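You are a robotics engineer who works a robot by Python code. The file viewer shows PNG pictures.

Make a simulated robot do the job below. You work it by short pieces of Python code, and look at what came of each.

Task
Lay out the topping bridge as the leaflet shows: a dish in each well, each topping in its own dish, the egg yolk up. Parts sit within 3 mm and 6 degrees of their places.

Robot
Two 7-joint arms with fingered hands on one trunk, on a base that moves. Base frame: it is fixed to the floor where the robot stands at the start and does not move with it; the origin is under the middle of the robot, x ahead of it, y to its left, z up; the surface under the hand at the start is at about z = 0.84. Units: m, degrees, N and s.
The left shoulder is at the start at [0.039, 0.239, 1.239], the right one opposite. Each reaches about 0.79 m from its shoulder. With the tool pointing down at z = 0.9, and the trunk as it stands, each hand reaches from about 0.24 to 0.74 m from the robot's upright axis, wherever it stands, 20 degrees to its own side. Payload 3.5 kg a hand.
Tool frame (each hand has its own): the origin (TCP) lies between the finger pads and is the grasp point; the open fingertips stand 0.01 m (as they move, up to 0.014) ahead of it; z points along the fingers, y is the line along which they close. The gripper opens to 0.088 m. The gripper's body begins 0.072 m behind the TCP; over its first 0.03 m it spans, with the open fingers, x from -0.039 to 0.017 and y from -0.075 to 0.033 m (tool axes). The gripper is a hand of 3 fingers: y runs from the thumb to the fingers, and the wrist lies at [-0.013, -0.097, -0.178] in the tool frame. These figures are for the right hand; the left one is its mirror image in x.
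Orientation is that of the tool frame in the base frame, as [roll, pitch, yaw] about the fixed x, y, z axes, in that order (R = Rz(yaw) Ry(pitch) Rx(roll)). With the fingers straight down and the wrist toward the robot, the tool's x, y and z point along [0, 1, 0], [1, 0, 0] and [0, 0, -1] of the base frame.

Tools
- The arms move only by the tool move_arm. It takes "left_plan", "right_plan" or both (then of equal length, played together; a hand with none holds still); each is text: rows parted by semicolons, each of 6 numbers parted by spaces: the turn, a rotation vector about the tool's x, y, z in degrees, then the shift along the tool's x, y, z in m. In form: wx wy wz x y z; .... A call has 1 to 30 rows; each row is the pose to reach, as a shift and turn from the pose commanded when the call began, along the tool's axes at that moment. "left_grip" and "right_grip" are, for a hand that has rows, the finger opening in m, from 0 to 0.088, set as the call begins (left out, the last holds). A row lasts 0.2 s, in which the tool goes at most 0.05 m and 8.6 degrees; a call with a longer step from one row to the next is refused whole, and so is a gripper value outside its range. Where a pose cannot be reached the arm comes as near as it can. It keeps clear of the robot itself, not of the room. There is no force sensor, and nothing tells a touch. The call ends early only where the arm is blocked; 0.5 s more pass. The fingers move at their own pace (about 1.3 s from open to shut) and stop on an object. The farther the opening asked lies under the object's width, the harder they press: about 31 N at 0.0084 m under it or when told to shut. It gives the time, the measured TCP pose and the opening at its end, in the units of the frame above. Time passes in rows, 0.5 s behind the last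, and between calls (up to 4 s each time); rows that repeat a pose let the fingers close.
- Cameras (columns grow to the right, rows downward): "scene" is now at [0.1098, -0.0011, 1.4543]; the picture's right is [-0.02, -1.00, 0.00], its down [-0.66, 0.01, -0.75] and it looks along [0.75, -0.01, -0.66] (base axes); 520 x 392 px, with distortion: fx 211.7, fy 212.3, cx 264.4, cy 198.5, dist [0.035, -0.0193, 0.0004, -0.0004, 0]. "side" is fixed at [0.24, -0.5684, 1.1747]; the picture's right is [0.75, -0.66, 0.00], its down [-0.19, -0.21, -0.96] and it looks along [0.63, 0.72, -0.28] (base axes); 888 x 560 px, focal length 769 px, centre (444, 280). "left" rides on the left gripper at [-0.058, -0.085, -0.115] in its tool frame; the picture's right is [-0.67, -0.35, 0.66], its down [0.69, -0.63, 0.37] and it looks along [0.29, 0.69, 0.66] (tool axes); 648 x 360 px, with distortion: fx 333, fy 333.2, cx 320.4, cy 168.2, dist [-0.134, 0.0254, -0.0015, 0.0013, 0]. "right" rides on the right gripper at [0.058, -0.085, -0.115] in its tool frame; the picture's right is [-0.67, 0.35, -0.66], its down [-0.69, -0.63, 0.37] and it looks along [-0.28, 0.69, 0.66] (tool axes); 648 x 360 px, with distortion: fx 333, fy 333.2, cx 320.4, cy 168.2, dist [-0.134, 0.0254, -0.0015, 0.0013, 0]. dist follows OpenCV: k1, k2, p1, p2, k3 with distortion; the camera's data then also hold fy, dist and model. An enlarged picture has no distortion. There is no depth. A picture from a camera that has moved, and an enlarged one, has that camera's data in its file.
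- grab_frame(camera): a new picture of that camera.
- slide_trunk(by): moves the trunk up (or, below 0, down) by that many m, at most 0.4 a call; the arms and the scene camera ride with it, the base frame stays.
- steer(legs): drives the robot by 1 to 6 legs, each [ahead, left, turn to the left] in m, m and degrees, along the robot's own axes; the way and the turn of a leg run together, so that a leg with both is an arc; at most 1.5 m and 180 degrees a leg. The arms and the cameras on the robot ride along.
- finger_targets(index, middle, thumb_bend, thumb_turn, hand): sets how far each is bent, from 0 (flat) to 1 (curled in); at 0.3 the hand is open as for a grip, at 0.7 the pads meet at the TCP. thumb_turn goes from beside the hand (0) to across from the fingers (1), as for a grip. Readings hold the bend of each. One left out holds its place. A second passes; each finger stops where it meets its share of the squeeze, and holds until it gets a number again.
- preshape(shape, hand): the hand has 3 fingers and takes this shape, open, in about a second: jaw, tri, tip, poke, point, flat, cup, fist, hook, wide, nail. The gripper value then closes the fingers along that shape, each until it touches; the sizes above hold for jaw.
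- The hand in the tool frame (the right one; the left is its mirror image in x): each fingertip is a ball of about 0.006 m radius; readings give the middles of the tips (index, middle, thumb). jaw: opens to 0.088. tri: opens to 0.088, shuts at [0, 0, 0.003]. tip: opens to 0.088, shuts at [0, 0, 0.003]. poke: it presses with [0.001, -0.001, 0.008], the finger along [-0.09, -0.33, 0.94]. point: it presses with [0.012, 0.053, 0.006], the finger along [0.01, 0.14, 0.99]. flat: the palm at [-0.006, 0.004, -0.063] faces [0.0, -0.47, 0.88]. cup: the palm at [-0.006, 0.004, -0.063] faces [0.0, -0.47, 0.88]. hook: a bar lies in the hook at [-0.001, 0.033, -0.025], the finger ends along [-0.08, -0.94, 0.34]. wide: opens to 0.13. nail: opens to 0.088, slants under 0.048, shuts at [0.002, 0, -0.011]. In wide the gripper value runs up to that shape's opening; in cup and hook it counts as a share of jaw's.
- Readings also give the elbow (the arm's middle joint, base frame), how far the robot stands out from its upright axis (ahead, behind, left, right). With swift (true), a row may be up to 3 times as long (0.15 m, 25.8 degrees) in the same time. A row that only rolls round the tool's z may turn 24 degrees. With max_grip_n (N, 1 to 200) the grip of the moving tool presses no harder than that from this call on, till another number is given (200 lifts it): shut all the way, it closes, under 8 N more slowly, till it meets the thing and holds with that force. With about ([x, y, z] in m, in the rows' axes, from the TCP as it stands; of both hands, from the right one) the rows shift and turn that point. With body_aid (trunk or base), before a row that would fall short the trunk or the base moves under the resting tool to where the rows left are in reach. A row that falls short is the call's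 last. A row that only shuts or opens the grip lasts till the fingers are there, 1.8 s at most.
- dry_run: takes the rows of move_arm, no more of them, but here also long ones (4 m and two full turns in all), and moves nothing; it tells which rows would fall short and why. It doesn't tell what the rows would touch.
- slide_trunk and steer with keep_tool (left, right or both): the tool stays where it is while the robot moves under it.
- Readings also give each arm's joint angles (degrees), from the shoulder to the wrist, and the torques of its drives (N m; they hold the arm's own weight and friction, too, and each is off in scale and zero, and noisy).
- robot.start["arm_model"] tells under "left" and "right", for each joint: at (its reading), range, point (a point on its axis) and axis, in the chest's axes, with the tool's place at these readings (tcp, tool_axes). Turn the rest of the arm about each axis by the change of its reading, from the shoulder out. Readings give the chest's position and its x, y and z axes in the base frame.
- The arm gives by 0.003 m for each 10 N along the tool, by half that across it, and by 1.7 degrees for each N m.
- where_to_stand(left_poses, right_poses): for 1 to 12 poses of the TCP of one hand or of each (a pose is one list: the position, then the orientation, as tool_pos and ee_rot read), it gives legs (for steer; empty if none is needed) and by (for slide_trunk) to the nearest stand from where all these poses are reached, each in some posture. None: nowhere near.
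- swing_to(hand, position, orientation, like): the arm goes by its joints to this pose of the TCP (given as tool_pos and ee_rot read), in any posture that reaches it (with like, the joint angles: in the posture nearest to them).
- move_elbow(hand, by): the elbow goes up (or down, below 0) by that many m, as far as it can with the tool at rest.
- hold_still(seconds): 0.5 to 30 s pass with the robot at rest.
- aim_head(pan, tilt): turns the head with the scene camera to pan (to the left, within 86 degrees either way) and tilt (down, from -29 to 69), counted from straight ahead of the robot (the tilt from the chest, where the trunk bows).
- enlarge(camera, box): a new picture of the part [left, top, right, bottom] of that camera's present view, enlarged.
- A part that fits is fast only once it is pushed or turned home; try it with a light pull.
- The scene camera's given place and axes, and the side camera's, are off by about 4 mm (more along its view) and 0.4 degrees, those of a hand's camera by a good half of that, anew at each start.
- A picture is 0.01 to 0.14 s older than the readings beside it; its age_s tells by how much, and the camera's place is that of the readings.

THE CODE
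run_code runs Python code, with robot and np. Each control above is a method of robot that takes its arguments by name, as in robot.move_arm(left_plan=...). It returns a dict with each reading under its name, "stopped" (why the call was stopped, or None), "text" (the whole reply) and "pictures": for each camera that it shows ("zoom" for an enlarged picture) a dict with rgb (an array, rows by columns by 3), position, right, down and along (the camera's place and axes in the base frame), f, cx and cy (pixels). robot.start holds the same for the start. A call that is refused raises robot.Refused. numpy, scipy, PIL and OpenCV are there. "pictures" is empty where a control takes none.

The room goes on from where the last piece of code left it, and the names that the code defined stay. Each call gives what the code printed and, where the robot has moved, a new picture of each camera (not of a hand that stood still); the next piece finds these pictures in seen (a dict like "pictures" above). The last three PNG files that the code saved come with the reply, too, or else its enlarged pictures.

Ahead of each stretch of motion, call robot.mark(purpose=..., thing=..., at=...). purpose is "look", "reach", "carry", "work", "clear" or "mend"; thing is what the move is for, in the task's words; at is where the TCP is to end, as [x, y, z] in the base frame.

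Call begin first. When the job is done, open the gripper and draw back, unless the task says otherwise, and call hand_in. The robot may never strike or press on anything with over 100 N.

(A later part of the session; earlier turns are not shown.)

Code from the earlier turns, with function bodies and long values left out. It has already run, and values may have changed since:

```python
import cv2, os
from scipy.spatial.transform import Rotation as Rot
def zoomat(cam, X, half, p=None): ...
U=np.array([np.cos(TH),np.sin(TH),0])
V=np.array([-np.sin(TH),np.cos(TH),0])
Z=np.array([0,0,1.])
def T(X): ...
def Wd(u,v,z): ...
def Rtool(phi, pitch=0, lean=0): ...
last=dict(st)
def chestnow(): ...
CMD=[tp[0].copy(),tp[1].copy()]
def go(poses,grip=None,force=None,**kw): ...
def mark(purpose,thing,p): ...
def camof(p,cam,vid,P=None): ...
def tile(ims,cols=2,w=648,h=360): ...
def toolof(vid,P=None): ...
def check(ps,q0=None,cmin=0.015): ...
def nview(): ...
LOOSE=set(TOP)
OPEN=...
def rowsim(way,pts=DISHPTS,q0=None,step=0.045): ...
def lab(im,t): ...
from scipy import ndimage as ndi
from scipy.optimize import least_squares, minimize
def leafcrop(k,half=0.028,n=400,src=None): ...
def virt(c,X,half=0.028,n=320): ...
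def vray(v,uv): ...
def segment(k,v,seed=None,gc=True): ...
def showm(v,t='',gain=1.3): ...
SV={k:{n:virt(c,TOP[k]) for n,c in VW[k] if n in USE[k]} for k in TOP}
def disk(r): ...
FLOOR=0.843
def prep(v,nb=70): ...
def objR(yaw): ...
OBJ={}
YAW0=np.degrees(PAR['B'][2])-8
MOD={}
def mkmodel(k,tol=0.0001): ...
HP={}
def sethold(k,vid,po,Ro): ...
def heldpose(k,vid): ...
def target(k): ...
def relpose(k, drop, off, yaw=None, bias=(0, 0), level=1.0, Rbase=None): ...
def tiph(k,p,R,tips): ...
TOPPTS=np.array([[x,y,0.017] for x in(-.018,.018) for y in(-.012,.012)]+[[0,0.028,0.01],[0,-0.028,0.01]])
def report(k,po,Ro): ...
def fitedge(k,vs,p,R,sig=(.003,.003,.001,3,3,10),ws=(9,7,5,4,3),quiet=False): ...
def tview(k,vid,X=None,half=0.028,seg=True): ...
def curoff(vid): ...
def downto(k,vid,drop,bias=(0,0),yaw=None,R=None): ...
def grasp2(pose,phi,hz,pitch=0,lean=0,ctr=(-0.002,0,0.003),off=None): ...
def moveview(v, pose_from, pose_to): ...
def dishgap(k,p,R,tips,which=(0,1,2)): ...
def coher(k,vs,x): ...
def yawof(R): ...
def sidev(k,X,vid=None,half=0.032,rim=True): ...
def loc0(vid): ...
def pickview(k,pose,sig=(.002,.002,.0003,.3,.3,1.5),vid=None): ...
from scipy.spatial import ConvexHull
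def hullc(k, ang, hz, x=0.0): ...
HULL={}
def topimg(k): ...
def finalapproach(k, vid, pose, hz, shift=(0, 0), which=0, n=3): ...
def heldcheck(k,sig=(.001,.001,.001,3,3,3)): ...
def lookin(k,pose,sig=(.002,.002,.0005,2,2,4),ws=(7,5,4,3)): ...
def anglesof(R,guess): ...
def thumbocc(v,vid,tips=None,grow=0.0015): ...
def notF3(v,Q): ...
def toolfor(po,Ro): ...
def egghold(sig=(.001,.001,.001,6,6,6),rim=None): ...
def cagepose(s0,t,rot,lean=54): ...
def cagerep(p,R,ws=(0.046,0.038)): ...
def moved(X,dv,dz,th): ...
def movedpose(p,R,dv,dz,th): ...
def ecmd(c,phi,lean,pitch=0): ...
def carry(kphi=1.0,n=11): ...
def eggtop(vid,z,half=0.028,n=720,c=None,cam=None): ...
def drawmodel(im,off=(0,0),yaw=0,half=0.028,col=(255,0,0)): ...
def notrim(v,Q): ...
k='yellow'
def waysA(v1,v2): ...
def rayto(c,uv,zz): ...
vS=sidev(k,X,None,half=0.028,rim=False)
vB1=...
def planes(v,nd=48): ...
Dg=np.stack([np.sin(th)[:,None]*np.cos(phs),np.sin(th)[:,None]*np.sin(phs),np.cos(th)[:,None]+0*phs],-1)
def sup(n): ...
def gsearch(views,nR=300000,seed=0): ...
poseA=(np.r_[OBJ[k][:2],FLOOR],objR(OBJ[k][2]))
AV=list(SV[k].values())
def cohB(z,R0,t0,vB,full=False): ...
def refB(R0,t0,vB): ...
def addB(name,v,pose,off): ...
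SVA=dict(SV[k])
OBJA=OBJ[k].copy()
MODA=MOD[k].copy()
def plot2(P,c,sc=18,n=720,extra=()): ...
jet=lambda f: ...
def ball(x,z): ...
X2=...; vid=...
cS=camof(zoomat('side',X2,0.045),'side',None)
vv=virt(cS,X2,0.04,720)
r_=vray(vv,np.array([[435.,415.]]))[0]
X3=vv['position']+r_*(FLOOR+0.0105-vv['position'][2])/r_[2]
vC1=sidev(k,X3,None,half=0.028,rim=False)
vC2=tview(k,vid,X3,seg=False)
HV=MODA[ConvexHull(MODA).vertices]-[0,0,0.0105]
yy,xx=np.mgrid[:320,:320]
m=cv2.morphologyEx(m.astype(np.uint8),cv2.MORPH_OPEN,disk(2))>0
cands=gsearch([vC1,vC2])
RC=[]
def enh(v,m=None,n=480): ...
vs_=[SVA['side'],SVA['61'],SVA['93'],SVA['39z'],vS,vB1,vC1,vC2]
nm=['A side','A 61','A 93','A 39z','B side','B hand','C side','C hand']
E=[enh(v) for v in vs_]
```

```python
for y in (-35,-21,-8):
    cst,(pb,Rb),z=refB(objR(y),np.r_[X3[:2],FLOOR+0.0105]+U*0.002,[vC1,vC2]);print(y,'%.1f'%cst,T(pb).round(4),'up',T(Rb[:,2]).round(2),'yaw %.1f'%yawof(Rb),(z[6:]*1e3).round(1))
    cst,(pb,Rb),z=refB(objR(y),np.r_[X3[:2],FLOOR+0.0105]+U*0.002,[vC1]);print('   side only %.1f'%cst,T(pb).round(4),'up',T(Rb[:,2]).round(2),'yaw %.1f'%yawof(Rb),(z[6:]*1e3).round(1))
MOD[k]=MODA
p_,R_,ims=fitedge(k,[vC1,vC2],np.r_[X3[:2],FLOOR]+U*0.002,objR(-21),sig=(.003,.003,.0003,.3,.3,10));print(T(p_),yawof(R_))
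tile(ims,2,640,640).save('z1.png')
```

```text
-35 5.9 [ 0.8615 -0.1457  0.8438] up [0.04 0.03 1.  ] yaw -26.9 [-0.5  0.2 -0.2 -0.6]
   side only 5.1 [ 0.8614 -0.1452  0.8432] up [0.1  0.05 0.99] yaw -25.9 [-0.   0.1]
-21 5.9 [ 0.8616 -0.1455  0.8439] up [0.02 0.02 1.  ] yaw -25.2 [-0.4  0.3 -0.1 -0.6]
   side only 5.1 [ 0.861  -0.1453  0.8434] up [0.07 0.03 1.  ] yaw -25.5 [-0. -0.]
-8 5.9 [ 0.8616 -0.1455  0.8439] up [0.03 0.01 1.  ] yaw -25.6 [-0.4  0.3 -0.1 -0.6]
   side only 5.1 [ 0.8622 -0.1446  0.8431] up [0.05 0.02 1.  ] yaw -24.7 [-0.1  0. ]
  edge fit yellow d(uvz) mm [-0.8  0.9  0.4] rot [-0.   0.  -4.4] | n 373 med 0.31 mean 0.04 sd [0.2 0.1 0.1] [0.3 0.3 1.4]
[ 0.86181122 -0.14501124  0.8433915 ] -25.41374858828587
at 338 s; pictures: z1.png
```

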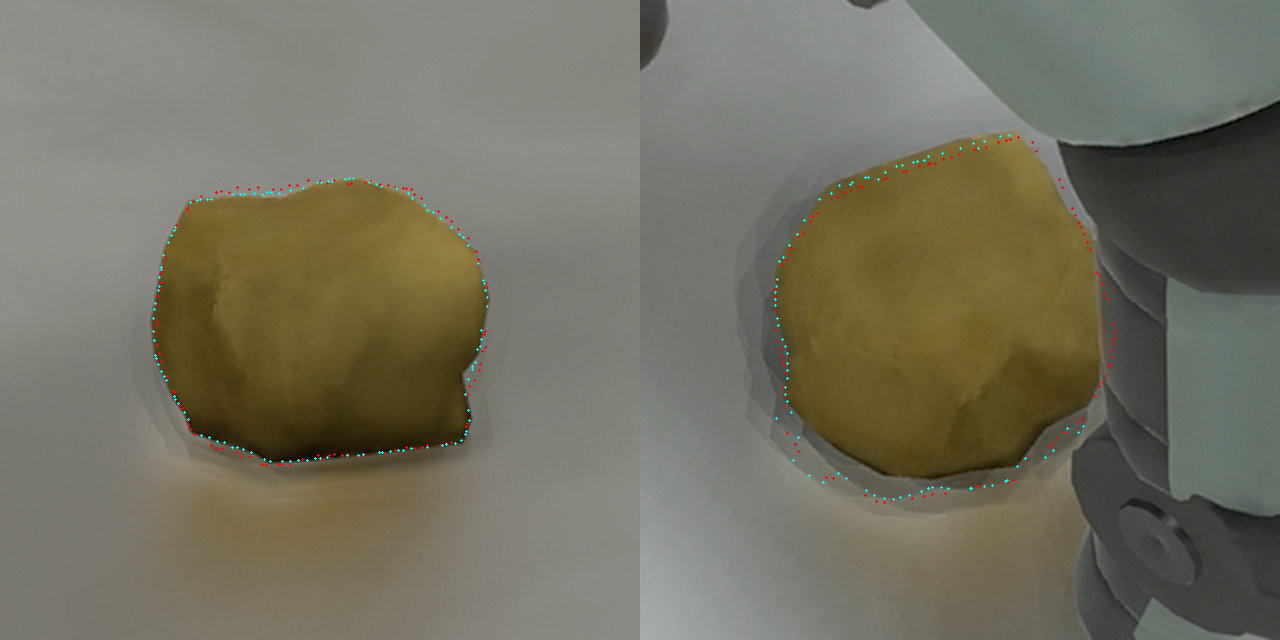

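```python
def cohC(z,full=False):
    pc=np.r_[pC0[:2]+z[:2],FLOOR];Rc=objR(-25.5+z[2]);vs=AV+[moveview(v,(pc,Rc),poseA) for v in(vC1,vC2)]
    return (pc,Rc) if full else coher(k,vs,np.r_[OBJA,z[3:]])
pC0=p_.copy();sc=np.r_[.001,.001,3,[.001]*4]
f=least_squares(lambda z:cohC((z-10)*sc),np.full(7,10.),diff_step=0.012,loss='soft_l1',max_nfev=15);zC=(f.x-10)*sc;poseC=cohC(zC,True);print(f.cost,T(poseC[0]),yawof(poseC[1]),zC[3:]*1e3)
SV[k]=dict(SVA);OBJ[k]=OBJA.copy();addB('Cside',vC1,poseC,zC[3:5]);addB('C151',vC2,poseC,zC[5:7]);mkmodel(k)
AV=list(SV[k].values())
HV=MOD[k][ConvexHull(MOD[k]).vertices]-[0,0,0.0105];SUP=(Dg.reshape(-1,3).astype(np.float32)@HV.T.astype(np.float32)).max(1).reshape(181,361)
cands=gsearch([vS,vB1]);RB=[]
upB=Wd(0.9,-0.4,-0.15)-Wd(0,0,0);upB/=np.linalg.norm(upB)
extra=[]
for a in range(0,360,45):
    e1=np.cross(upB,Z);e1/=np.linalg.norm(e1);e2=np.cross(upB,e1);aa=e1*np.cos(np.radians(a))+e2*np.sin(np.radians(a));extra.append((0,np.c_[aa,np.cross(upB,aa),upB],cands[0][2]))
for c,R,t in cands[:3]+extra:
    cst,(pb,Rb),z=refB(R,t,[vS,vB1]);RB.append((cst,pb,Rb,z));print('%.2f %.1f'%(c,cst),T(pb+Rb[:,2]*0.0105).round(4),'up',T(Rb[:,2]).round(2),'a',T(Rb[:,0]).round(2),(z[6:]*1e3).round(1),'low %.1f'%(((pb+MOD[k]@Rb.T)[:,2].min()-FLOOR)*1e3))
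```

```text
6.633074122226306 [ 0.86230603 -0.14537494  0.843     ] -24.79979413183014 [-0.63248295 -0.24158555  0.02589976 -0.82275604]
0.19 7.1 [ 0.8967 -0.138   0.8573] up [ 0.89 -0.41 -0.21] a [-0.46 -0.83 -0.31] [-0.2  0.  -0.1 -0.3] low 0.4
0.57 7.2 [ 0.8967 -0.1379  0.8573] up [ 0.91 -0.37 -0.21] a [-0.42 -0.84 -0.34] [-0.2  0.1 -0.  -0.2] low 0.3
0.64 14.7 [ 0.895  -0.1382  0.8584] up [-0.68 -0.25  0.69] a [0.7  0.07 0.71] [-0.5  0.1 -0.1 -0.2] low 0.3
0.00 7.3 [ 0.8968 -0.1382  0.8571] up [ 0.88 -0.44 -0.2 ] a [-0.48 -0.83 -0.28] [-0.4 -0.2 -0.2 -0.3] low 0.2
0.00 9.6 [ 0.8965 -0.1382  0.8579] up [ 0.84 -0.54 -0.1 ] a [-0.52 -0.71 -0.47] [-0.1  0.4 -0.2 -0.3] low 0.3
0.00 26.4 [ 0.896  -0.138   0.8585] up [ 0.91 -0.4  -0.08] a [-0.08  0.02 -1.  ] [-0.3  0.4  0.2 -0.6] low 2.5
0.00 34.0 [ 0.896  -0.1376  0.8586] up [ 0.91 -0.42 -0.06] a [ 0.23  0.61 -0.76] [ 0.   0.5 -0.1 -0.5] low 0.1
0.00 24.9 [ 0.897  -0.1382  0.8573] up [ 0.86 -0.48 -0.19] a [ 0.48  0.88 -0.06] [-0.2  0.3 -0.  -0.3] low -1.1
0.00 25.0 [ 0.8963 -0.1384  0.8578] up [ 0.79 -0.53 -0.31] a [0.61 0.67 0.42] [-0.   0.3  0.  -0.5] low 0.5
0.00 20.1 [ 0.8963 -0.1383  0.8575] up [ 0.99 -0.09 -0.1 ] a [ 0.05 -0.41  0.91] [-0.1  0.2 -0.2 -0.4] low 0.3
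0.00 20.7 [ 0.8963 -0.1383  0.8577] up [ 0.96 -0.17 -0.23] a [ 0.1  -0.52  0.85] [-0.2  0.4 -0.2 -0.2] low 0.3
at 338 s; pictures: none, as the robot has not moved
```

```python
cst,pB,RBm,zB=RB[0]
addB('Bside',vS,(pB,RBm),zB[6:8]);addB('B150',vB1,(pB,RBm),zB[8:10]);mkmodel(k);HULL.clear()
for ang in range(40,181,12):
    print(ang,' | '.join('%d: %s %s'%(hz*1e3,tuple(int(round(x)) for x in hullc(k,ang,hz)),tuple(int(round(x)) for x in hullc(k,ang+180,hz))) for hz in (0.010,0.012,0.014,0.0165)))
ims=[]
for ang in (60,78,96,150):
    d=np.array([np.cos(np.radians(ang)),np.sin(np.radians(ang)),0]);e=np.cross(Z,d);M=MOD[k];m=abs(M@e)<0.004
    ims.append(lab(plot2(np.c_[M[m]@d,M[m,2]-0.010]*1e3,jet((M[m]@e)/0.008+.5)),str(ang)))
tile(ims+[cv2.resize(topimg(k),(720,720)),cv2.resize(leafcrop(k).astype(np.uint8),(720,720))],3,520,520).save('z1.png')
```

```text
40 10: (20, -2, -8) (21, 5, -2) | 12: (20, 2, -8) (20, 11, 0) | 14: (20, 8, -6) (20, 17, 1) | 16: (20, 20, -3) (19, 21, 2)
52 10: (21, 0, 0) (21, 6, -1) | 12: (21, 5, 2) (20, 12, -1) | 14: (20, 13, 4) (20, 18, -2) | 16: (20, 22, 5) (19, 21, -3)
64 10: (20, 3, 4) (21, 2, 10) | 12: (20, 9, 5) (20, 8, 8) | 14: (20, 14, 6) (20, 12, 4) | 16: (19, 19, 4) (19, 19, 0)
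76 10: (20, 9, -1) (20, 0, 4) | 12: (20, 10, -1) (20, 4, 4) | 14: (20, 13, -1) (19, 7, 3) | 16: (19, 16, -3) (19, 15, 2)
88 10: (20, 9, 0) (20, -2, -4) | 12: (20, 10, -2) (20, 1, -6) | 14: (20, 11, -3) (20, 7, -6) | 16: (19, 15, -4) (19, 14, -6)
100 10: (21, 6, -3) (21, -4, -12) | 12: (20, 9, -4) (21, 0, -13) | 14: (20, 12, -2) (21, 5, -15) | 16: (19, 17, 0) (20, 15, -17)
112 10: (21, 2, 2) (22, -8, -6) | 12: (21, 7, 0) (22, -4, -6) | 14: (20, 14, -1) (22, 1, -8) | 16: (19, 18, -2) (22, 13, -10)
124 10: (21, 4, 0) (22, -6, 4) | 12: (20, 7, 2) (22, -3, 4) | 14: (20, 11, 2) (22, 0, 5) | 16: (20, 15, 1) (22, 10, 5)
136 10: (20, 6, 4) (21, -7, 7) | 12: (20, 8, 3) (21, -2, 7) | 14: (20, 10, 3) (21, 5, 8) | 16: (19, 13, 1) (21, 12, 11)
148 10: (20, 0, 4) (20, -1, 13) | 12: (20, 5, 2) (20, 0, 15) | 14: (20, 8, 0) (20, 3, 15) | 16: (19, 10, -3) (20, 12, 10)
160 10: (20, 0, 10) (19, 0, 8) | 12: (20, 0, 10) (19, 0, 7) | 14: (20, 3, 9) (19, 1, 8) | 16: (20, 9, 8) (19, 11, 6)
172 10: (19, 0, 7) (19, 0, 6) | 12: (19, 0, 7) (19, 0, 6) | 14: (19, 0, 6) (19, 0, 5) | 16: (19, 7, 6) (19, 9, 4)
at 338 s; pictures: z1.png
```

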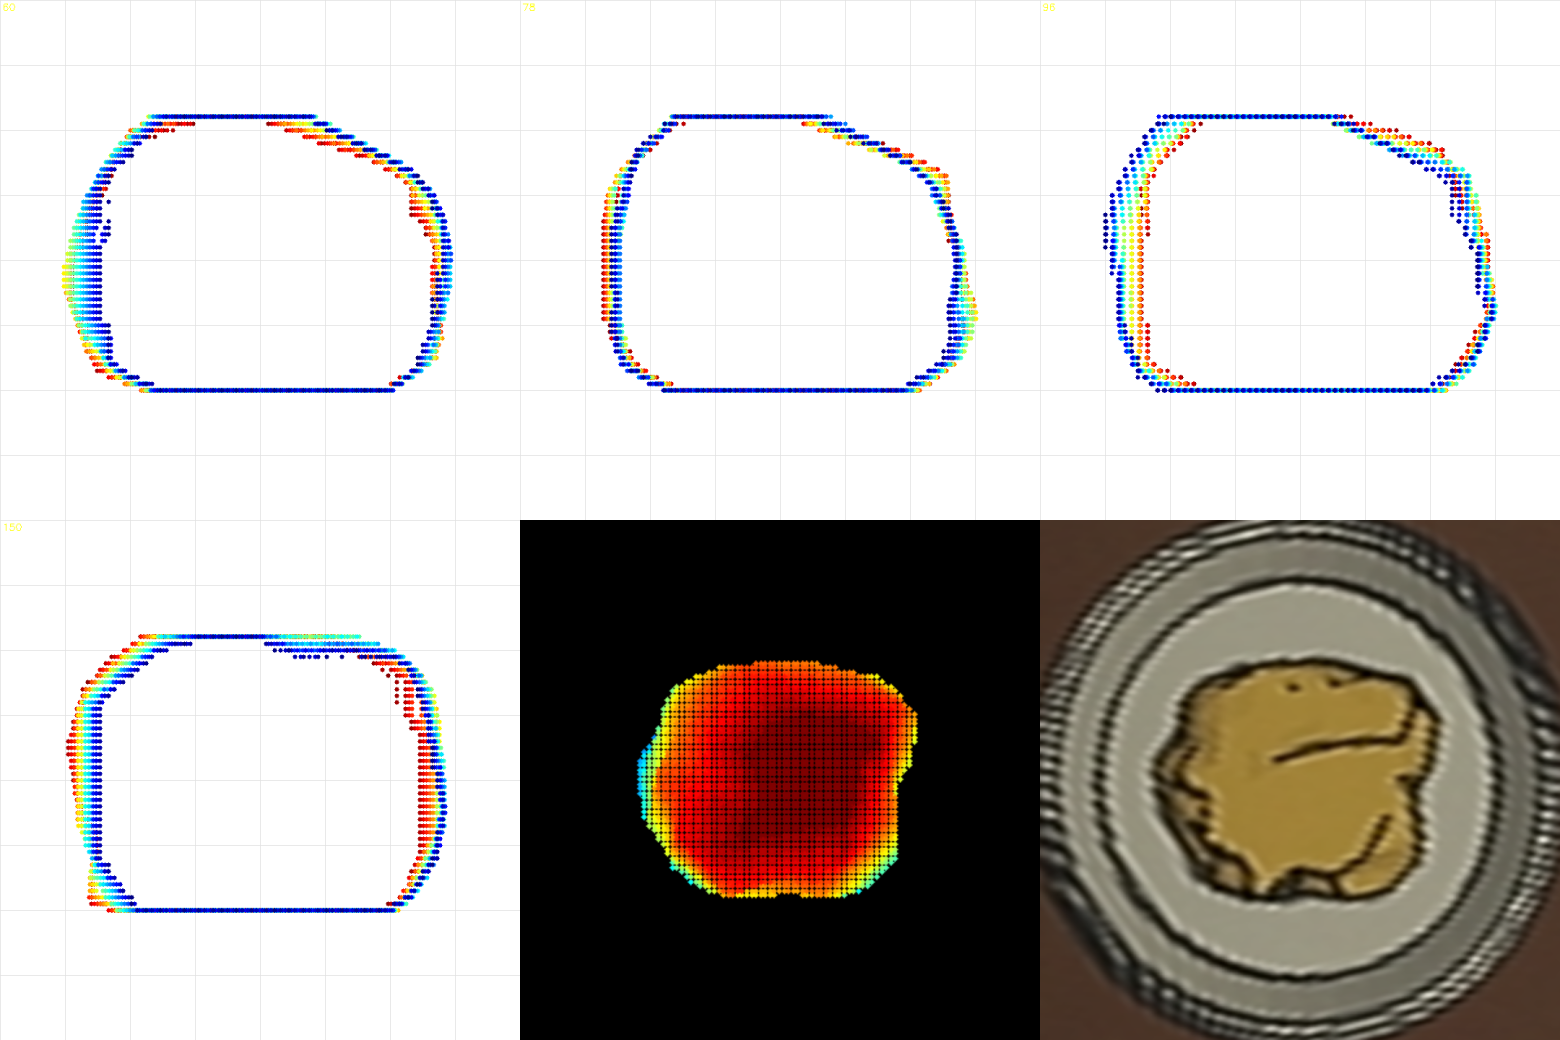

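```python
pose=poseC;cp,cR=chestnow()
pk,Rk=grasp2(pose,55,0.012,ctr=(0,0,0.003),off=curoff('151'))
way=[tuple(CMD),(pk+Z*0.027,Rtool(30)),(pk+Z*0.014,Rk)]
ps,qq=rowsim(way,OPEN)
if check(ps):
    mark('reach','yellow topping',pk);go(ps,grip=0.038)
    vid,pose=pickview(k,pose)
```

```text
11 rows q [-63.  23.  50. 100. 100. -51. -22.] sw -4 leaf [90, 104, 120, 129, 137, 147, 157, 170, 183, 182, 182] {} gap 0.025
11 rows; pred q [-63.  23.  50. 100. 100. -51. -22.] sw -4 jm 2 {'table': 0.028} every row is in reach
t 340.3 stop None | TCP(uvz) [ 0.8622 -0.1436  0.8726] phi 54.9 zax [-0.002  0.003 -1.   ] w 0.0375 | q [-52.6, 15.4, 61.8, 99.8, 96.7, -67.3, -20.1] elb [ 0.544 -0.32   1.077] chest z 1.2368
EXTRA {"right joints allow a turn about the tool's z of": [220.0, -220.0]}
   err mm [-0.1  1.5 -0.1] deg [-0.1  0.2  0.1] swivel -21 leaf 0.179 tips [[-0.0001, 0.0247, 0.0034], [-0.0078, -0.0031, -0.0396], [-0.0001, -0.0248, 0.0029]]
view 152 [-0.5  0.3  0.2 -0.5 -0.7 -0.5] n 60 med 0.18 inl 0.98 | true-cmd uvz [-0.5  0.8 -1.6] [-0.16  0.28  0.12] {'sB4': [0.8, -0.6]}
  edge fit yellow d(uvz) mm [-0.4  0.4 -0. ] rot [ 0.   0.  -0.2] | n 109 med 0.14 mean 0.05 sd [0.2 0.2 0.3] [0.3 0.3 1.3]
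tips in object frame [[4.0, 24.9, 24.8], [-4.7, -23.9, 25.2]] object in tool frame [-0.6 -0.5 16.2]
at 340 s; pictures: scene, right, side, z1.png
```

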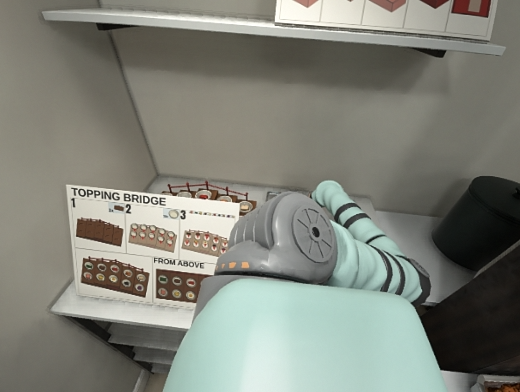

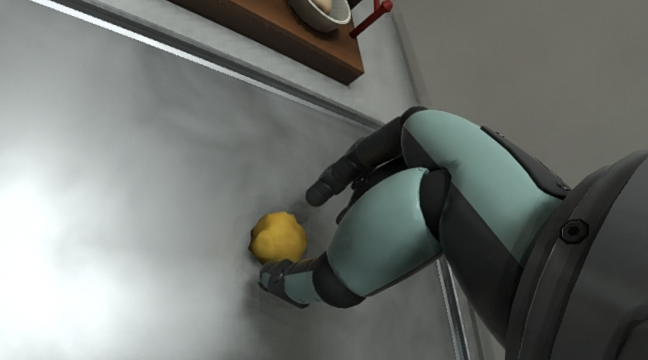

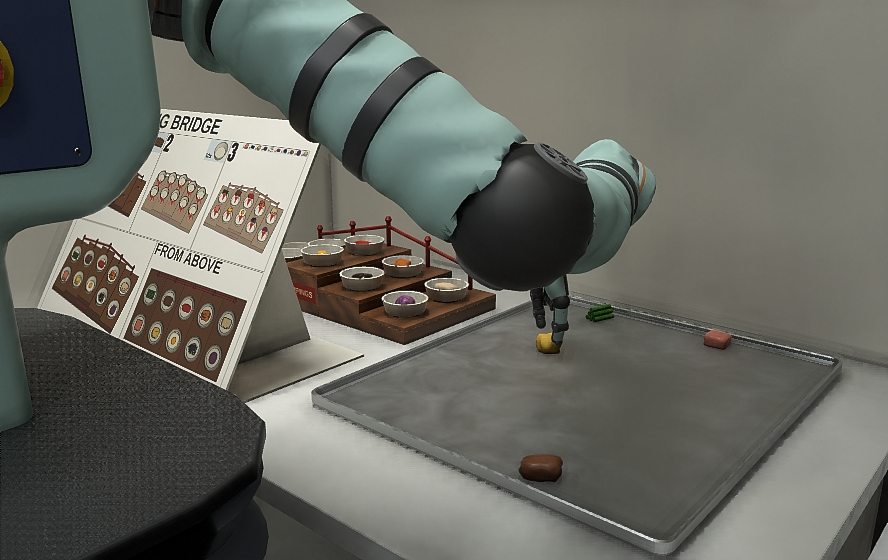

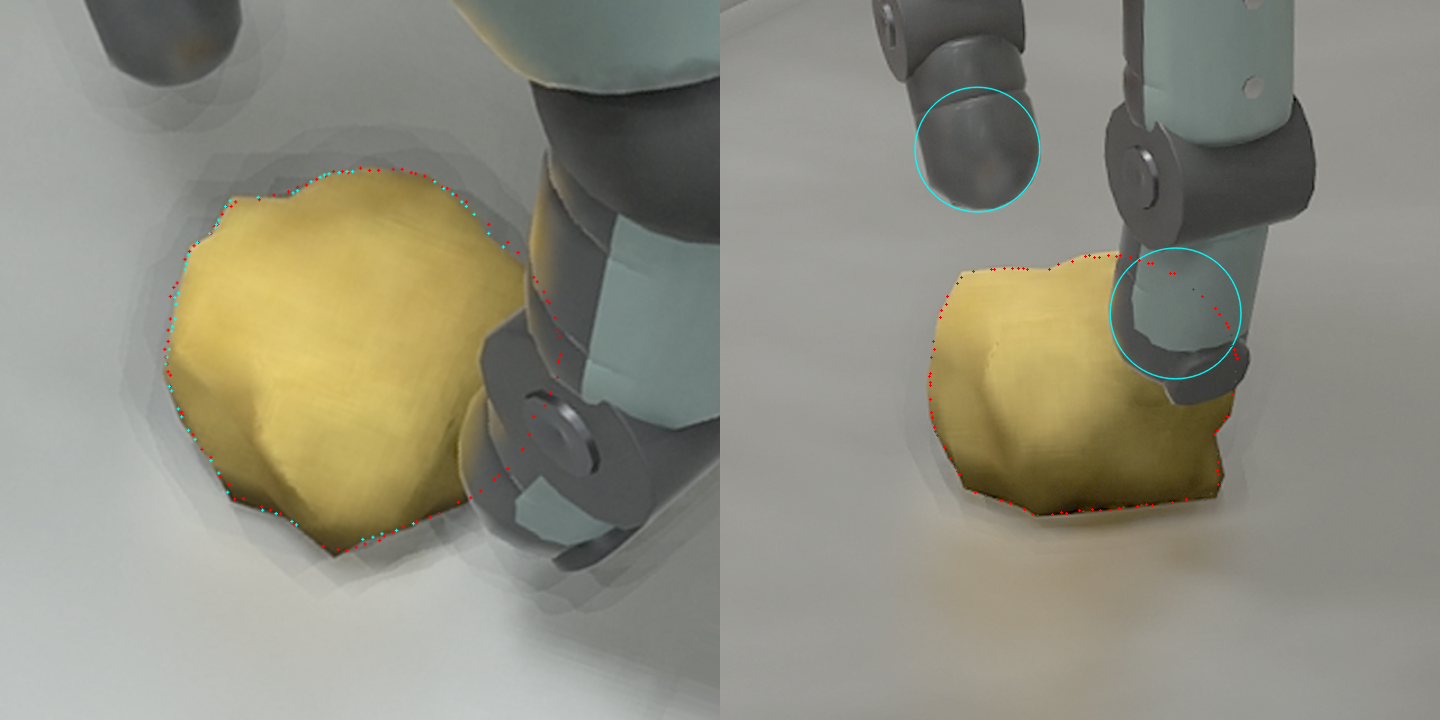

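```python
finalapproach(k,vid,pose,0.0113)
vid,pose=pickview(k,pose)
p,R=toolof(vid);hz=(p+np.array(last['right_fingertips'])[[0,2]]@R.T)[:,2].mean()-FLOOR;print('hz',hz)
p5=CMD[0]+Z*np.clip(0.0115-hz,-0.002,0.001)
go([(p5,CMD[1])]*5,grip=0.0,force=2.4)
vid=nview();loc0(vid)
v=thumbocc(tview(k,vid,pose[0]+Z*0.008,seg=False),vid);pz,Rz_,ims=fitedge(k,[v],*pose,sig=(.002,.002,.0003,1,1,3));vG=v
sethold(k,vid,pz,Rz_)
mark('carry','yellow topping',target(k)+Z*0.025)
go([(p5+Z*h,CMD[1]) for h in (0.004,0.012,0.024)])
vid,pose2=heldcheck(k);sethold(k,vid,*pose2)
```

```text
move [  0.1  -0.6 -13.5]
3 rows; pred q [-51.  15.  61.  99.  95. -67. -21.] sw -22 jm 14 {'table': 0.014} every row is in reach
t 341.2 stop None | TCP(uvz) [ 0.8622 -0.1457  0.8584] phi 54.6 zax [-0.002  0.006 -1.   ] w 0.0375 | q [-51.3, 14.9, 61.2, 98.1, 95.7, -66.3, -21.9] elb [ 0.541 -0.315  1.072] chest z 1.2368
EXTRA {"right joints allow a turn about the tool's z of": [220.0, -220.0]}
   err mm [-0.2  0.  -0.8] deg [-0.2  0.3  0.4] swivel -22 leaf 0.179 tips [[-0.0001, 0.0247, 0.0034], [-0.0078, -0.0031, -0.0396], [-0.0001, -0.0248, 0.0029]]
view 153 [-0.4 -0.6 -0.3  0.6 -0.6 -0.1] n 46 med 0.15 inl 1.0 | true-cmd uvz [-0.2  1.1 -1.8] [-0.15  0.24  0.23] {'sB4': [0.8, -0.7]}
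  edge fit yellow d(uvz) mm [ 0.2  0.3 -0. ] rot [ 0.   0.  -0.3] | n 141 med 0.11 mean 0.02 sd [0.2 0.2 0.3] [0.3 0.3 1.3]
tips in object frame [[4.3, 24.5, 11.2], [-4.2, -24.3, 11.5]] object in tool frame [-0.  -0.2  2.5]
hz 0.011258434394085026
t 342.8 stop None | TCP(uvz) [ 0.862  -0.1456  0.8584] phi 54.6 zax [-0.002  0.006 -1.   ] w 0.0266 | q [-51.3, 14.9, 61.2, 98.1, 95.7, -66.4, -21.9] elb [ 0.541 -0.315  1.072] chest z 1.2368
EXTRA {"right joints allow a turn about the tool's z of": [220.0, -220.0]}
   err mm [-0.3  0.2 -1. ] deg [-0.2  0.3  0.4] swivel -22 leaf 0.179 tips [[0.0004, 0.0182, 0.0026], [-0.0061, -0.0026, -0.0434], [-0.0012, -0.0202, 0.0025]]
view 154 [-0.4 -0.5 -0.2  0.6 -0.6 -0.2] n 46 med 0.12 inl 1.0 | true-cmd uvz [-0.2  1.3 -2. ] [-0.14  0.25  0.25] {'sB4': [0.8, -0.8]}
  edge fit yellow d(uvz) mm [0.4 0.3 0. ] rot [-0.   0.1 -0.3] | n 133 med 0.14 mean -0.01 sd [0.2 0.2 0.3] [1.  0.9 1.8]
in hand: base centre [-0.4  0.2 14.4] a-axis angle -80.4 up [ 0.002  0.005 -1.   ]
t 343.8 stop None | TCP(uvz) [ 0.8616 -0.1455  0.8835] phi 54.6 zax [-0.003  0.004 -1.   ] w 0.0266 | q [-54.2, 16.1, 62.0, 101.1, 97.5, -67.4, -18.5] elb [ 0.547 -0.325  1.087] chest z 1.2368
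EXTRA {"right joints allow a turn about the tool's z of": [220.0, -220.0]}
   err mm [-0.7  0.2  0.1] deg [-0.1  0.3  0.4] swivel -20 leaf 0.180 tips [[0.0004, 0.0182, 0.0026], [-0.0061, -0.0026, -0.0434], [-0.0012, -0.0202, 0.0025]]
view 155 [-1.5 -0.4  0.2  0.1 -2.  -1.1] n 71 med 0.18 inl 0.99 | true-cmd uvz [ 0.4  1.1 -1.1] [-0.09  0.2   0.29] {'sB4': [1.0, -0.8]}
  edge fit yellow d(uvz) mm [-0. -0. -0.] rot [ 0.2  0.9 -0.3] | n 111 med 0.16 mean -0.00 sd [0.5 0.4 0.7] [2.2 2.3 2. ]
tips in object frame [[2.2, 17.9, 12.1], [-2.5, -20.3, 11.8]]
in hand: base centre [-0.2  0.1 14.5] a-axis angle -80.7 up [-0.012  0.012 -1.   ]
at 344 s; pictures: scene, right, side, z1.png
```

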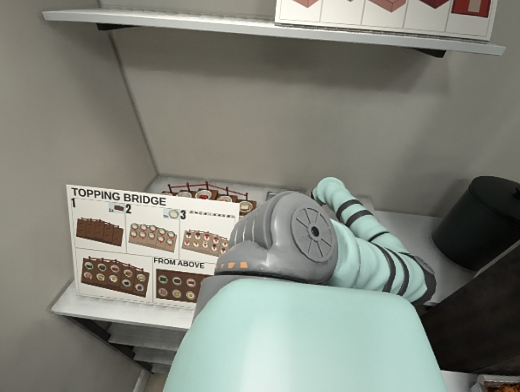

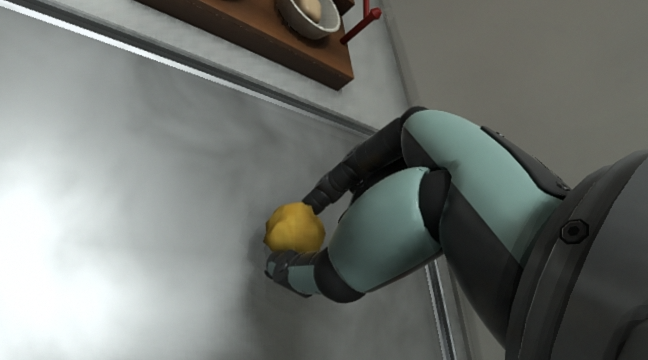

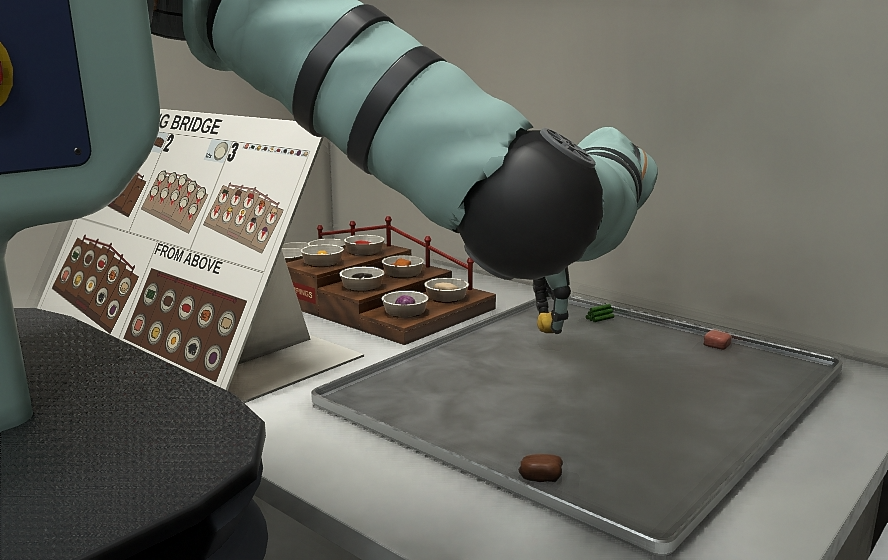

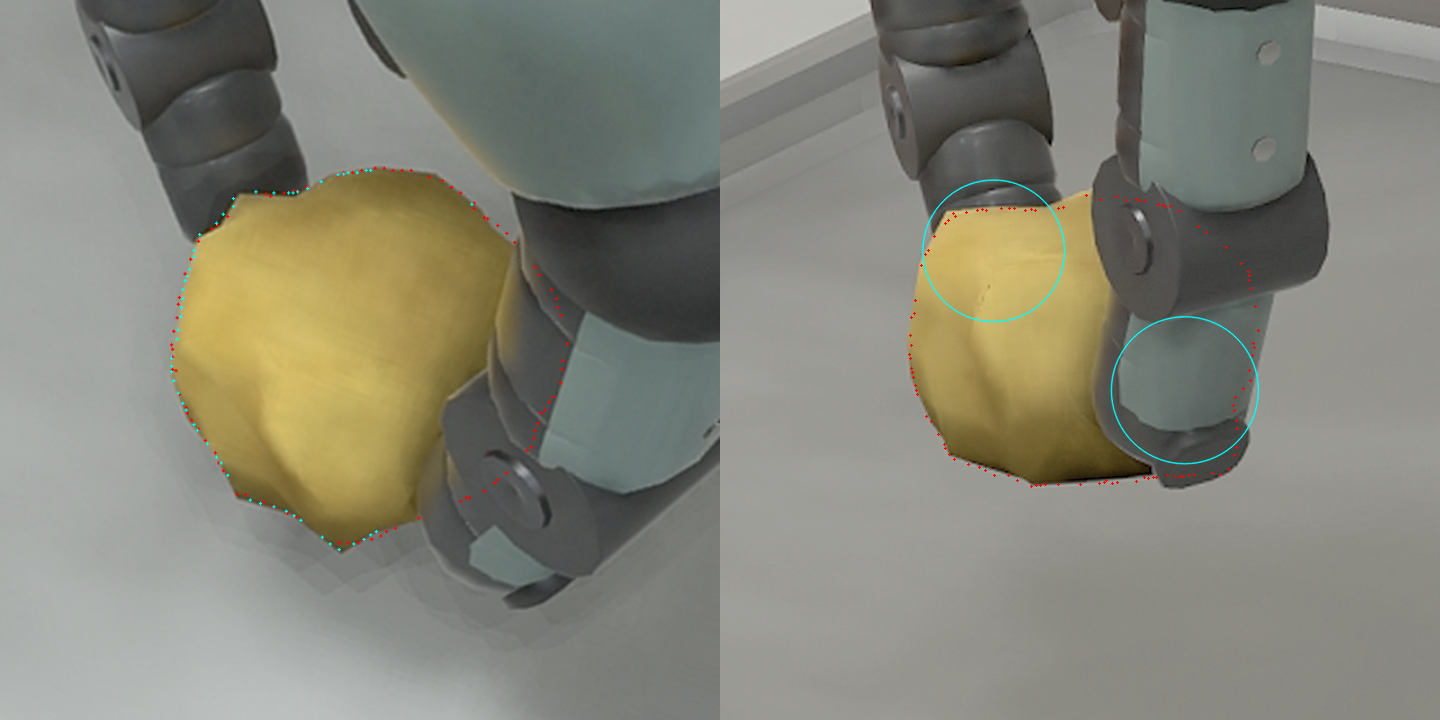

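```python
HP[k]=(HP[k][0],Rot.from_rotvec([0,0,0]).as_matrix()@HP[k][1]);cp,cR=chestnow();LOOSE.discard(k)
offb=U*(-0.0004)+V*0.0024+Z*(0.0002)
pl=relpose(k,0.024,offb);print(T(pl[0]),anglesof(pl[1],(78,0,0)))
ps,qq=rowsim([tuple(CMD),(Wd(0.862,-0.10,0.915),Rtool(58)),(Wd(0.858,0.02,0.953),Rtool(66)),(Wd(0.85,0.17,0.968),Rtool(76)),(pl[0]+Z*0.03+U*0.004-V*0.016,Rtool(80)),pl],TOPPTS)
if check(ps):
    mark('carry','yellow topping',pl[0]-Z*0.015);go(ps)
    if last['right_width']>0.02:
        vid,pose2=heldcheck(k);report(k,*pose2);sethold(k,vid,*pose2)
```

```text
[0.81628332 0.27084894 0.91883383] (np.float64(80.95356649129312), np.float64(0.6641989437312081), np.float64(-0.6989488476523835))
12 rows q [-12.  56.  22.  95.  78. -70.  16.] sw -28 leaf [180, 152, 120, 91, 70, 63, 63, 63, 58, 47, 49, 45] {} gap 0.028
12 rows; pred q [-12.  56.  22.  95.  78. -70.  16.] sw -28 jm 11 {'leaf': 0.045, 'table': 0.053} every row is in reach
t 347.2 stop None | TCP(uvz) [0.8159 0.2708 0.9192] phi 81.2 zax [ 0.012  0.01  -1.   ] w 0.0267 | q [-12.0, 53.7, 24.3, 96.1, 77.9, -72.0, 15.8] elb [ 0.725 -0.102  1.069] chest z 1.2377
EXTRA {"right joints allow a turn about the tool's z of": [170.0, -240.0]}
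   err mm [-0.4 -0.1  0.4] deg [-0.04  0.1  -0.25] swivel -30 leaf 0.046 tips [[0.0004, 0.0182, 0.0026], [-0.0061, -0.0026, -0.0434], [-0.0003, -0.0195, 0.0018]]
view 156 [-0.5 -0.8  0.   0.   0.6  0. ] n 375 med 0.21 inl 0.97 | true-cmd uvz [-1.3  0.8 -1.2] [-0.02  0.12 -0.15] {'sB1': [-0.8, 0.7], 'sF0': [-0.8, 0.1], 'sF1': [0.4, 0.2], 'sF2': [0.3, -0.6]}
  edge fit yellow d(uvz) mm [-0.2  0.1 -0.3] rot [-0.9  0.5  0.6] | n 107 med 0.13 mean 0.02 sd [0.3 0.5 0.7] [2.2 2.3 2.1]
tips in object frame [[2.5, 17.7, 12.7], [-3.4, -19.5, 12.4]]
>> yellow off target (uvz mm) [-1.2 -1.7 22.3] yaw 0.8 up [0.011 0.016 1.   ]
in hand: base centre [ 0.  -0.1 14.8] a-axis angle -80.0 up [-0.019  0.029 -0.999]
at 347 s; pictures: scene, right, side, z1.png
```

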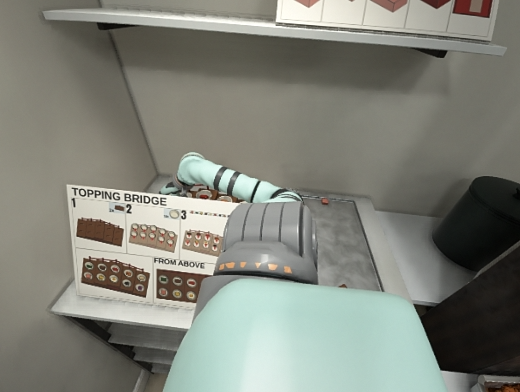

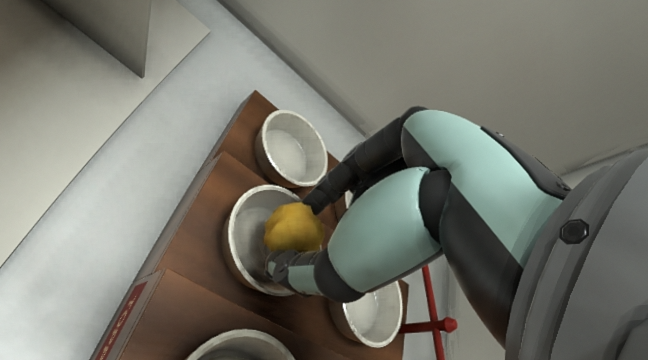

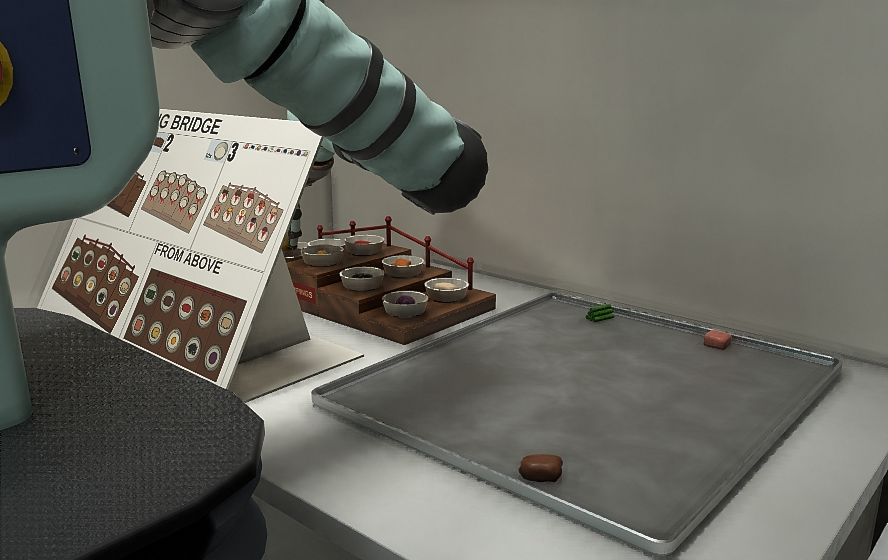

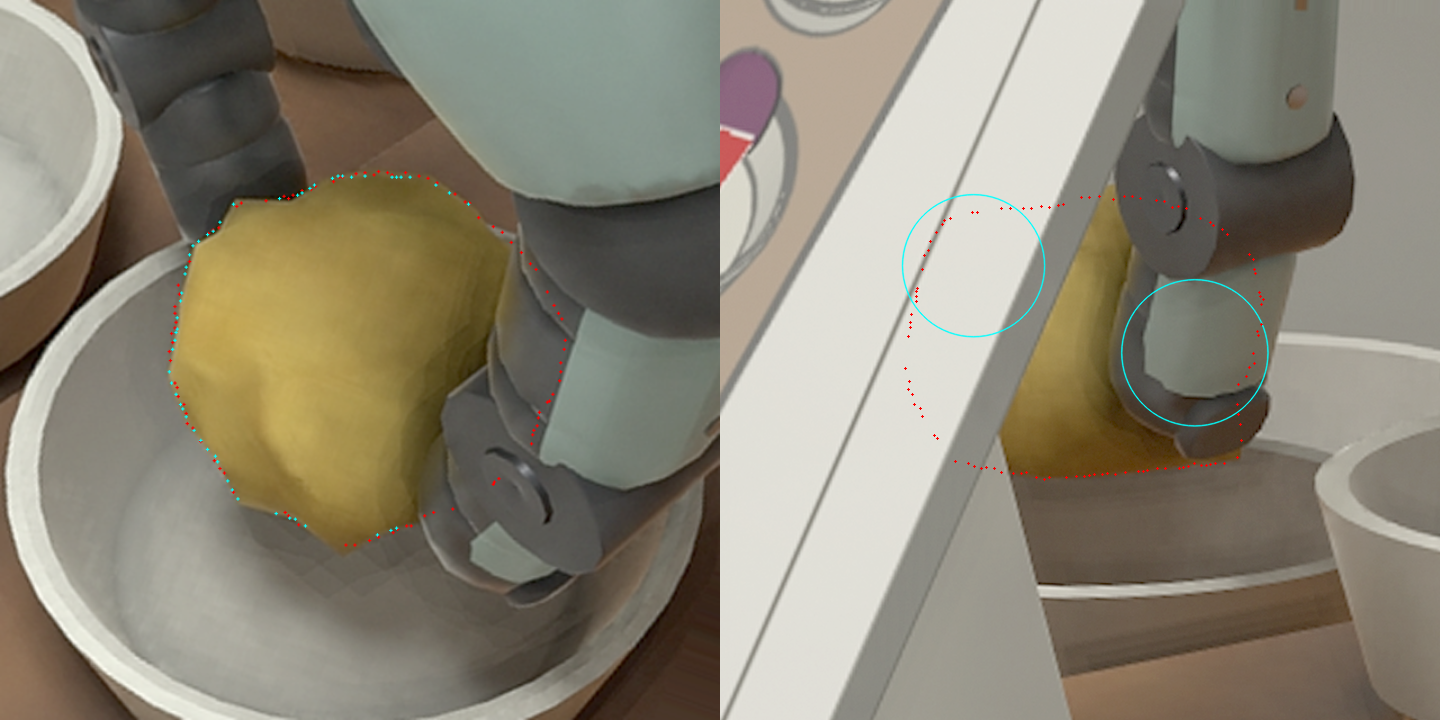

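```python
HP[k]=(np.array([0.0,0.0,0.0147]),Rot.from_rotvec(np.radians([0.8,0.5,0])).as_matrix()@HP[k][1]);print(HP[k][1][:,2])
downto(k,vid,0.0112)
vid,pose2=heldcheck(k);report(k,*pose2);p,R=toolof(vid);tips=np.array(last['right_fingertips'])[[0,2]]
print(tiph(k,p,R,tips),dishgap(k,p,R,tips,which=(0,2)),dishgap(k,p,R,tips+[[0,.0027,0],[0,-.0027,0]],which=(0,2)))
```

```text
[-0.02751541  0.04310027 -0.99869178]
2 rows; pred q [-11.  51.  23.  96.  73. -69.  15.] sw -32 jm 48 {'leaf': 0.045} every row is in reach
t 348.0 stop None | TCP(uvz) [0.8187 0.2717 0.9081] phi 80.1 zax [ 0.035  0.04  -0.999] w 0.0267 | q [-12.3, 51.3, 24.1, 96.3, 73.7, -68.8, 14.8] elb [ 0.717 -0.104  1.058] chest z 1.2376
EXTRA {"right joints allow a turn about the tool's z of": [170.0, -240.0]}
   err mm [ 1.6 -0.4  0.4] deg [-0.14  0.09  0.12] swivel -31 leaf 0.047 tips [[0.0004, 0.0182, 0.0026], [-0.0061, -0.0026, -0.0434], [-0.0003, -0.0195, 0.0018]]
view 157 [-0.5 -0.   0.4 -1.1 -0.1  0.2] n 330 med 0.2 inl 0.98 | true-cmd uvz [-0.7  0.3 -1.2] [-0.08  0.18  0.08] {'sB1': [-0.8, 0.8], 'sF0': [-0.7, 0.2], 'sF1': [0.4, 0.2], 'sF2': [0.3, -0.6]}
  edge fit yellow d(uvz) mm [-0.3 -0.4  0.2] rot [ 0.2 -0.7  0.6] | n 113 med 0.20 mean -0.07 sd [0.3 0.5 0.6] [2.2 2.4 2. ]
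tips in object frame [[2.9, 17.9, 12.5], [-3.4, -19.3, 11.9]]
>> yellow off target (uvz mm) [ 0.4 -1.  11.5] yaw 0.4 up [-0.011 -0.005  1.   ]
[7.2 6.3] [3.4 0.1] [ 1.2 -1. ]
at 348 s; pictures: scene, right, side, z1.png
```

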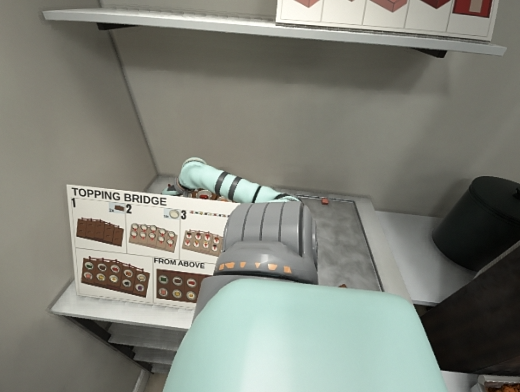

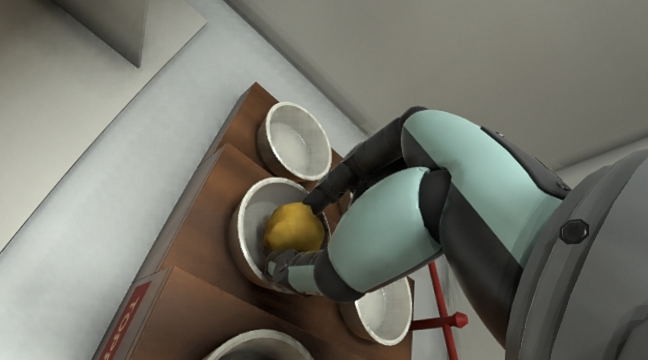

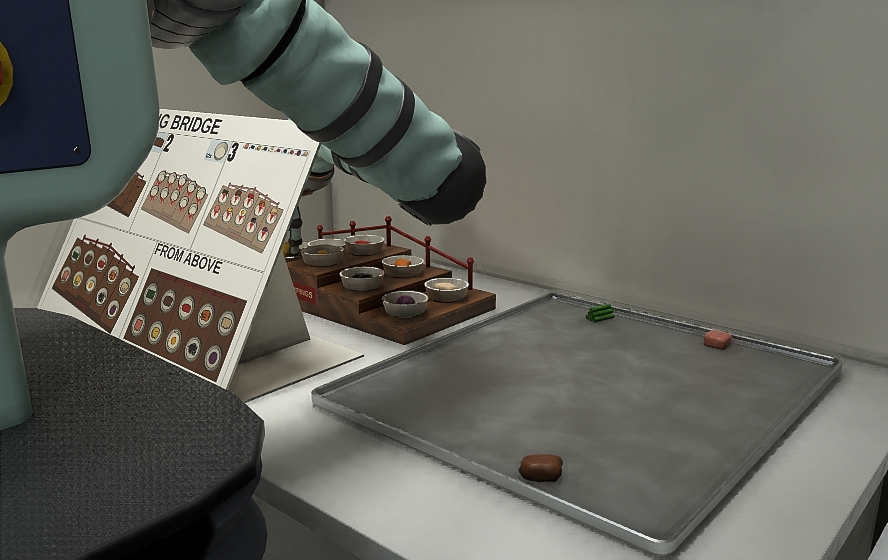

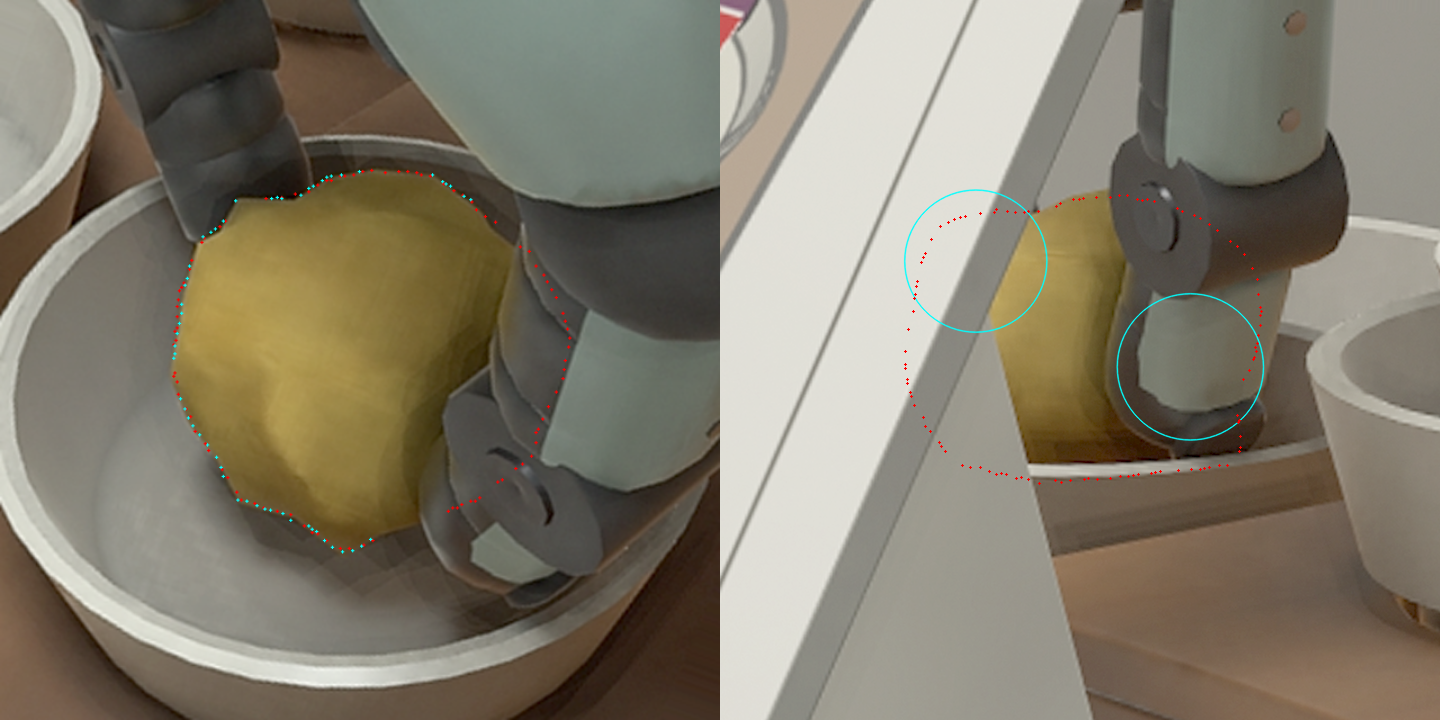

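```python
a0=anglesof(CMD[1],(80,0,0));print(a0)
Rn=Rtool(a0[0],a0[1]*0.35,a0[2]*0.45);c=np.array([0,0,0.010])
pn=CMD[0]+CMD[1]@c-Rn@c+V*0.0011-U*0.0002
go([(pn,Rn)]*2)
vid=nview();loc0(vid);p,R=toolof(vid);tips=np.array(last['right_fingertips'])[[0,2]];report(k,*heldpose(k,vid))
g=dishgap(k,p,R,tips+[[0,.0027,0],[0,-.0027,0]],which=(0,2));print(tiph(k,p,R,tips),g)
if g.min()>-0.9:
    mark('clear','yellow topping',CMD[0]+Z*0.03)
    go([(CMD[0],CMD[1])],grip=0.0312)
    vid=lookin(k,(target(k),objR(YAW0)),sig=(.002,.002,.0003,1,1,6),ws=(12,8,5,4,3))
```

```text
(np.float64(80.19154415276088), np.float64(2.453166306287074), np.float64(-1.6998397324219998))
t 348.5 stop None | TCP(uvz) [0.8178 0.2741 0.9068] phi 80.0 zax [ 0.011  0.012 -1.   ] w 0.0267 | q [-11.2, 52.5, 23.3, 94.6, 75.9, -70.5, 15.4] elb [ 0.721 -0.097  1.064] chest z 1.2377
EXTRA {"right joints allow a turn about the tool's z of": [170.0, -240.0]}
   err mm [ 0.7  0.6 -0.9] deg [0.06 0.26 0.18] swivel -31 leaf 0.044 tips [[0.0004, 0.0182, 0.0026], [-0.0061, -0.0026, -0.0434], [-0.0003, -0.0195, 0.0018]]
view 158 [-1.5  0.5 -1.4 -1.2  0.1 -0.5] n 336 med 0.19 inl 0.97 | true-cmd uvz [-0.1  0.6 -1.8] [0.02 0.25 0.13] {'sB1': [-0.9, 0.9], 'sF0': [-0.7, 0.4], 'sF1': [0.5, 0.4], 'sF2': [0.3, -0.4]}
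>> yellow off target (uvz mm) [ 0.8  0.6 10.6] yaw -0.3 up [0.023 0.025 0.999]
[6.  6.3] [-0.4 -0.9]
at 348 s; pictures: scene, side, 1996_zoom.png, 1997_zoom.png, 1998_zoom.png
```

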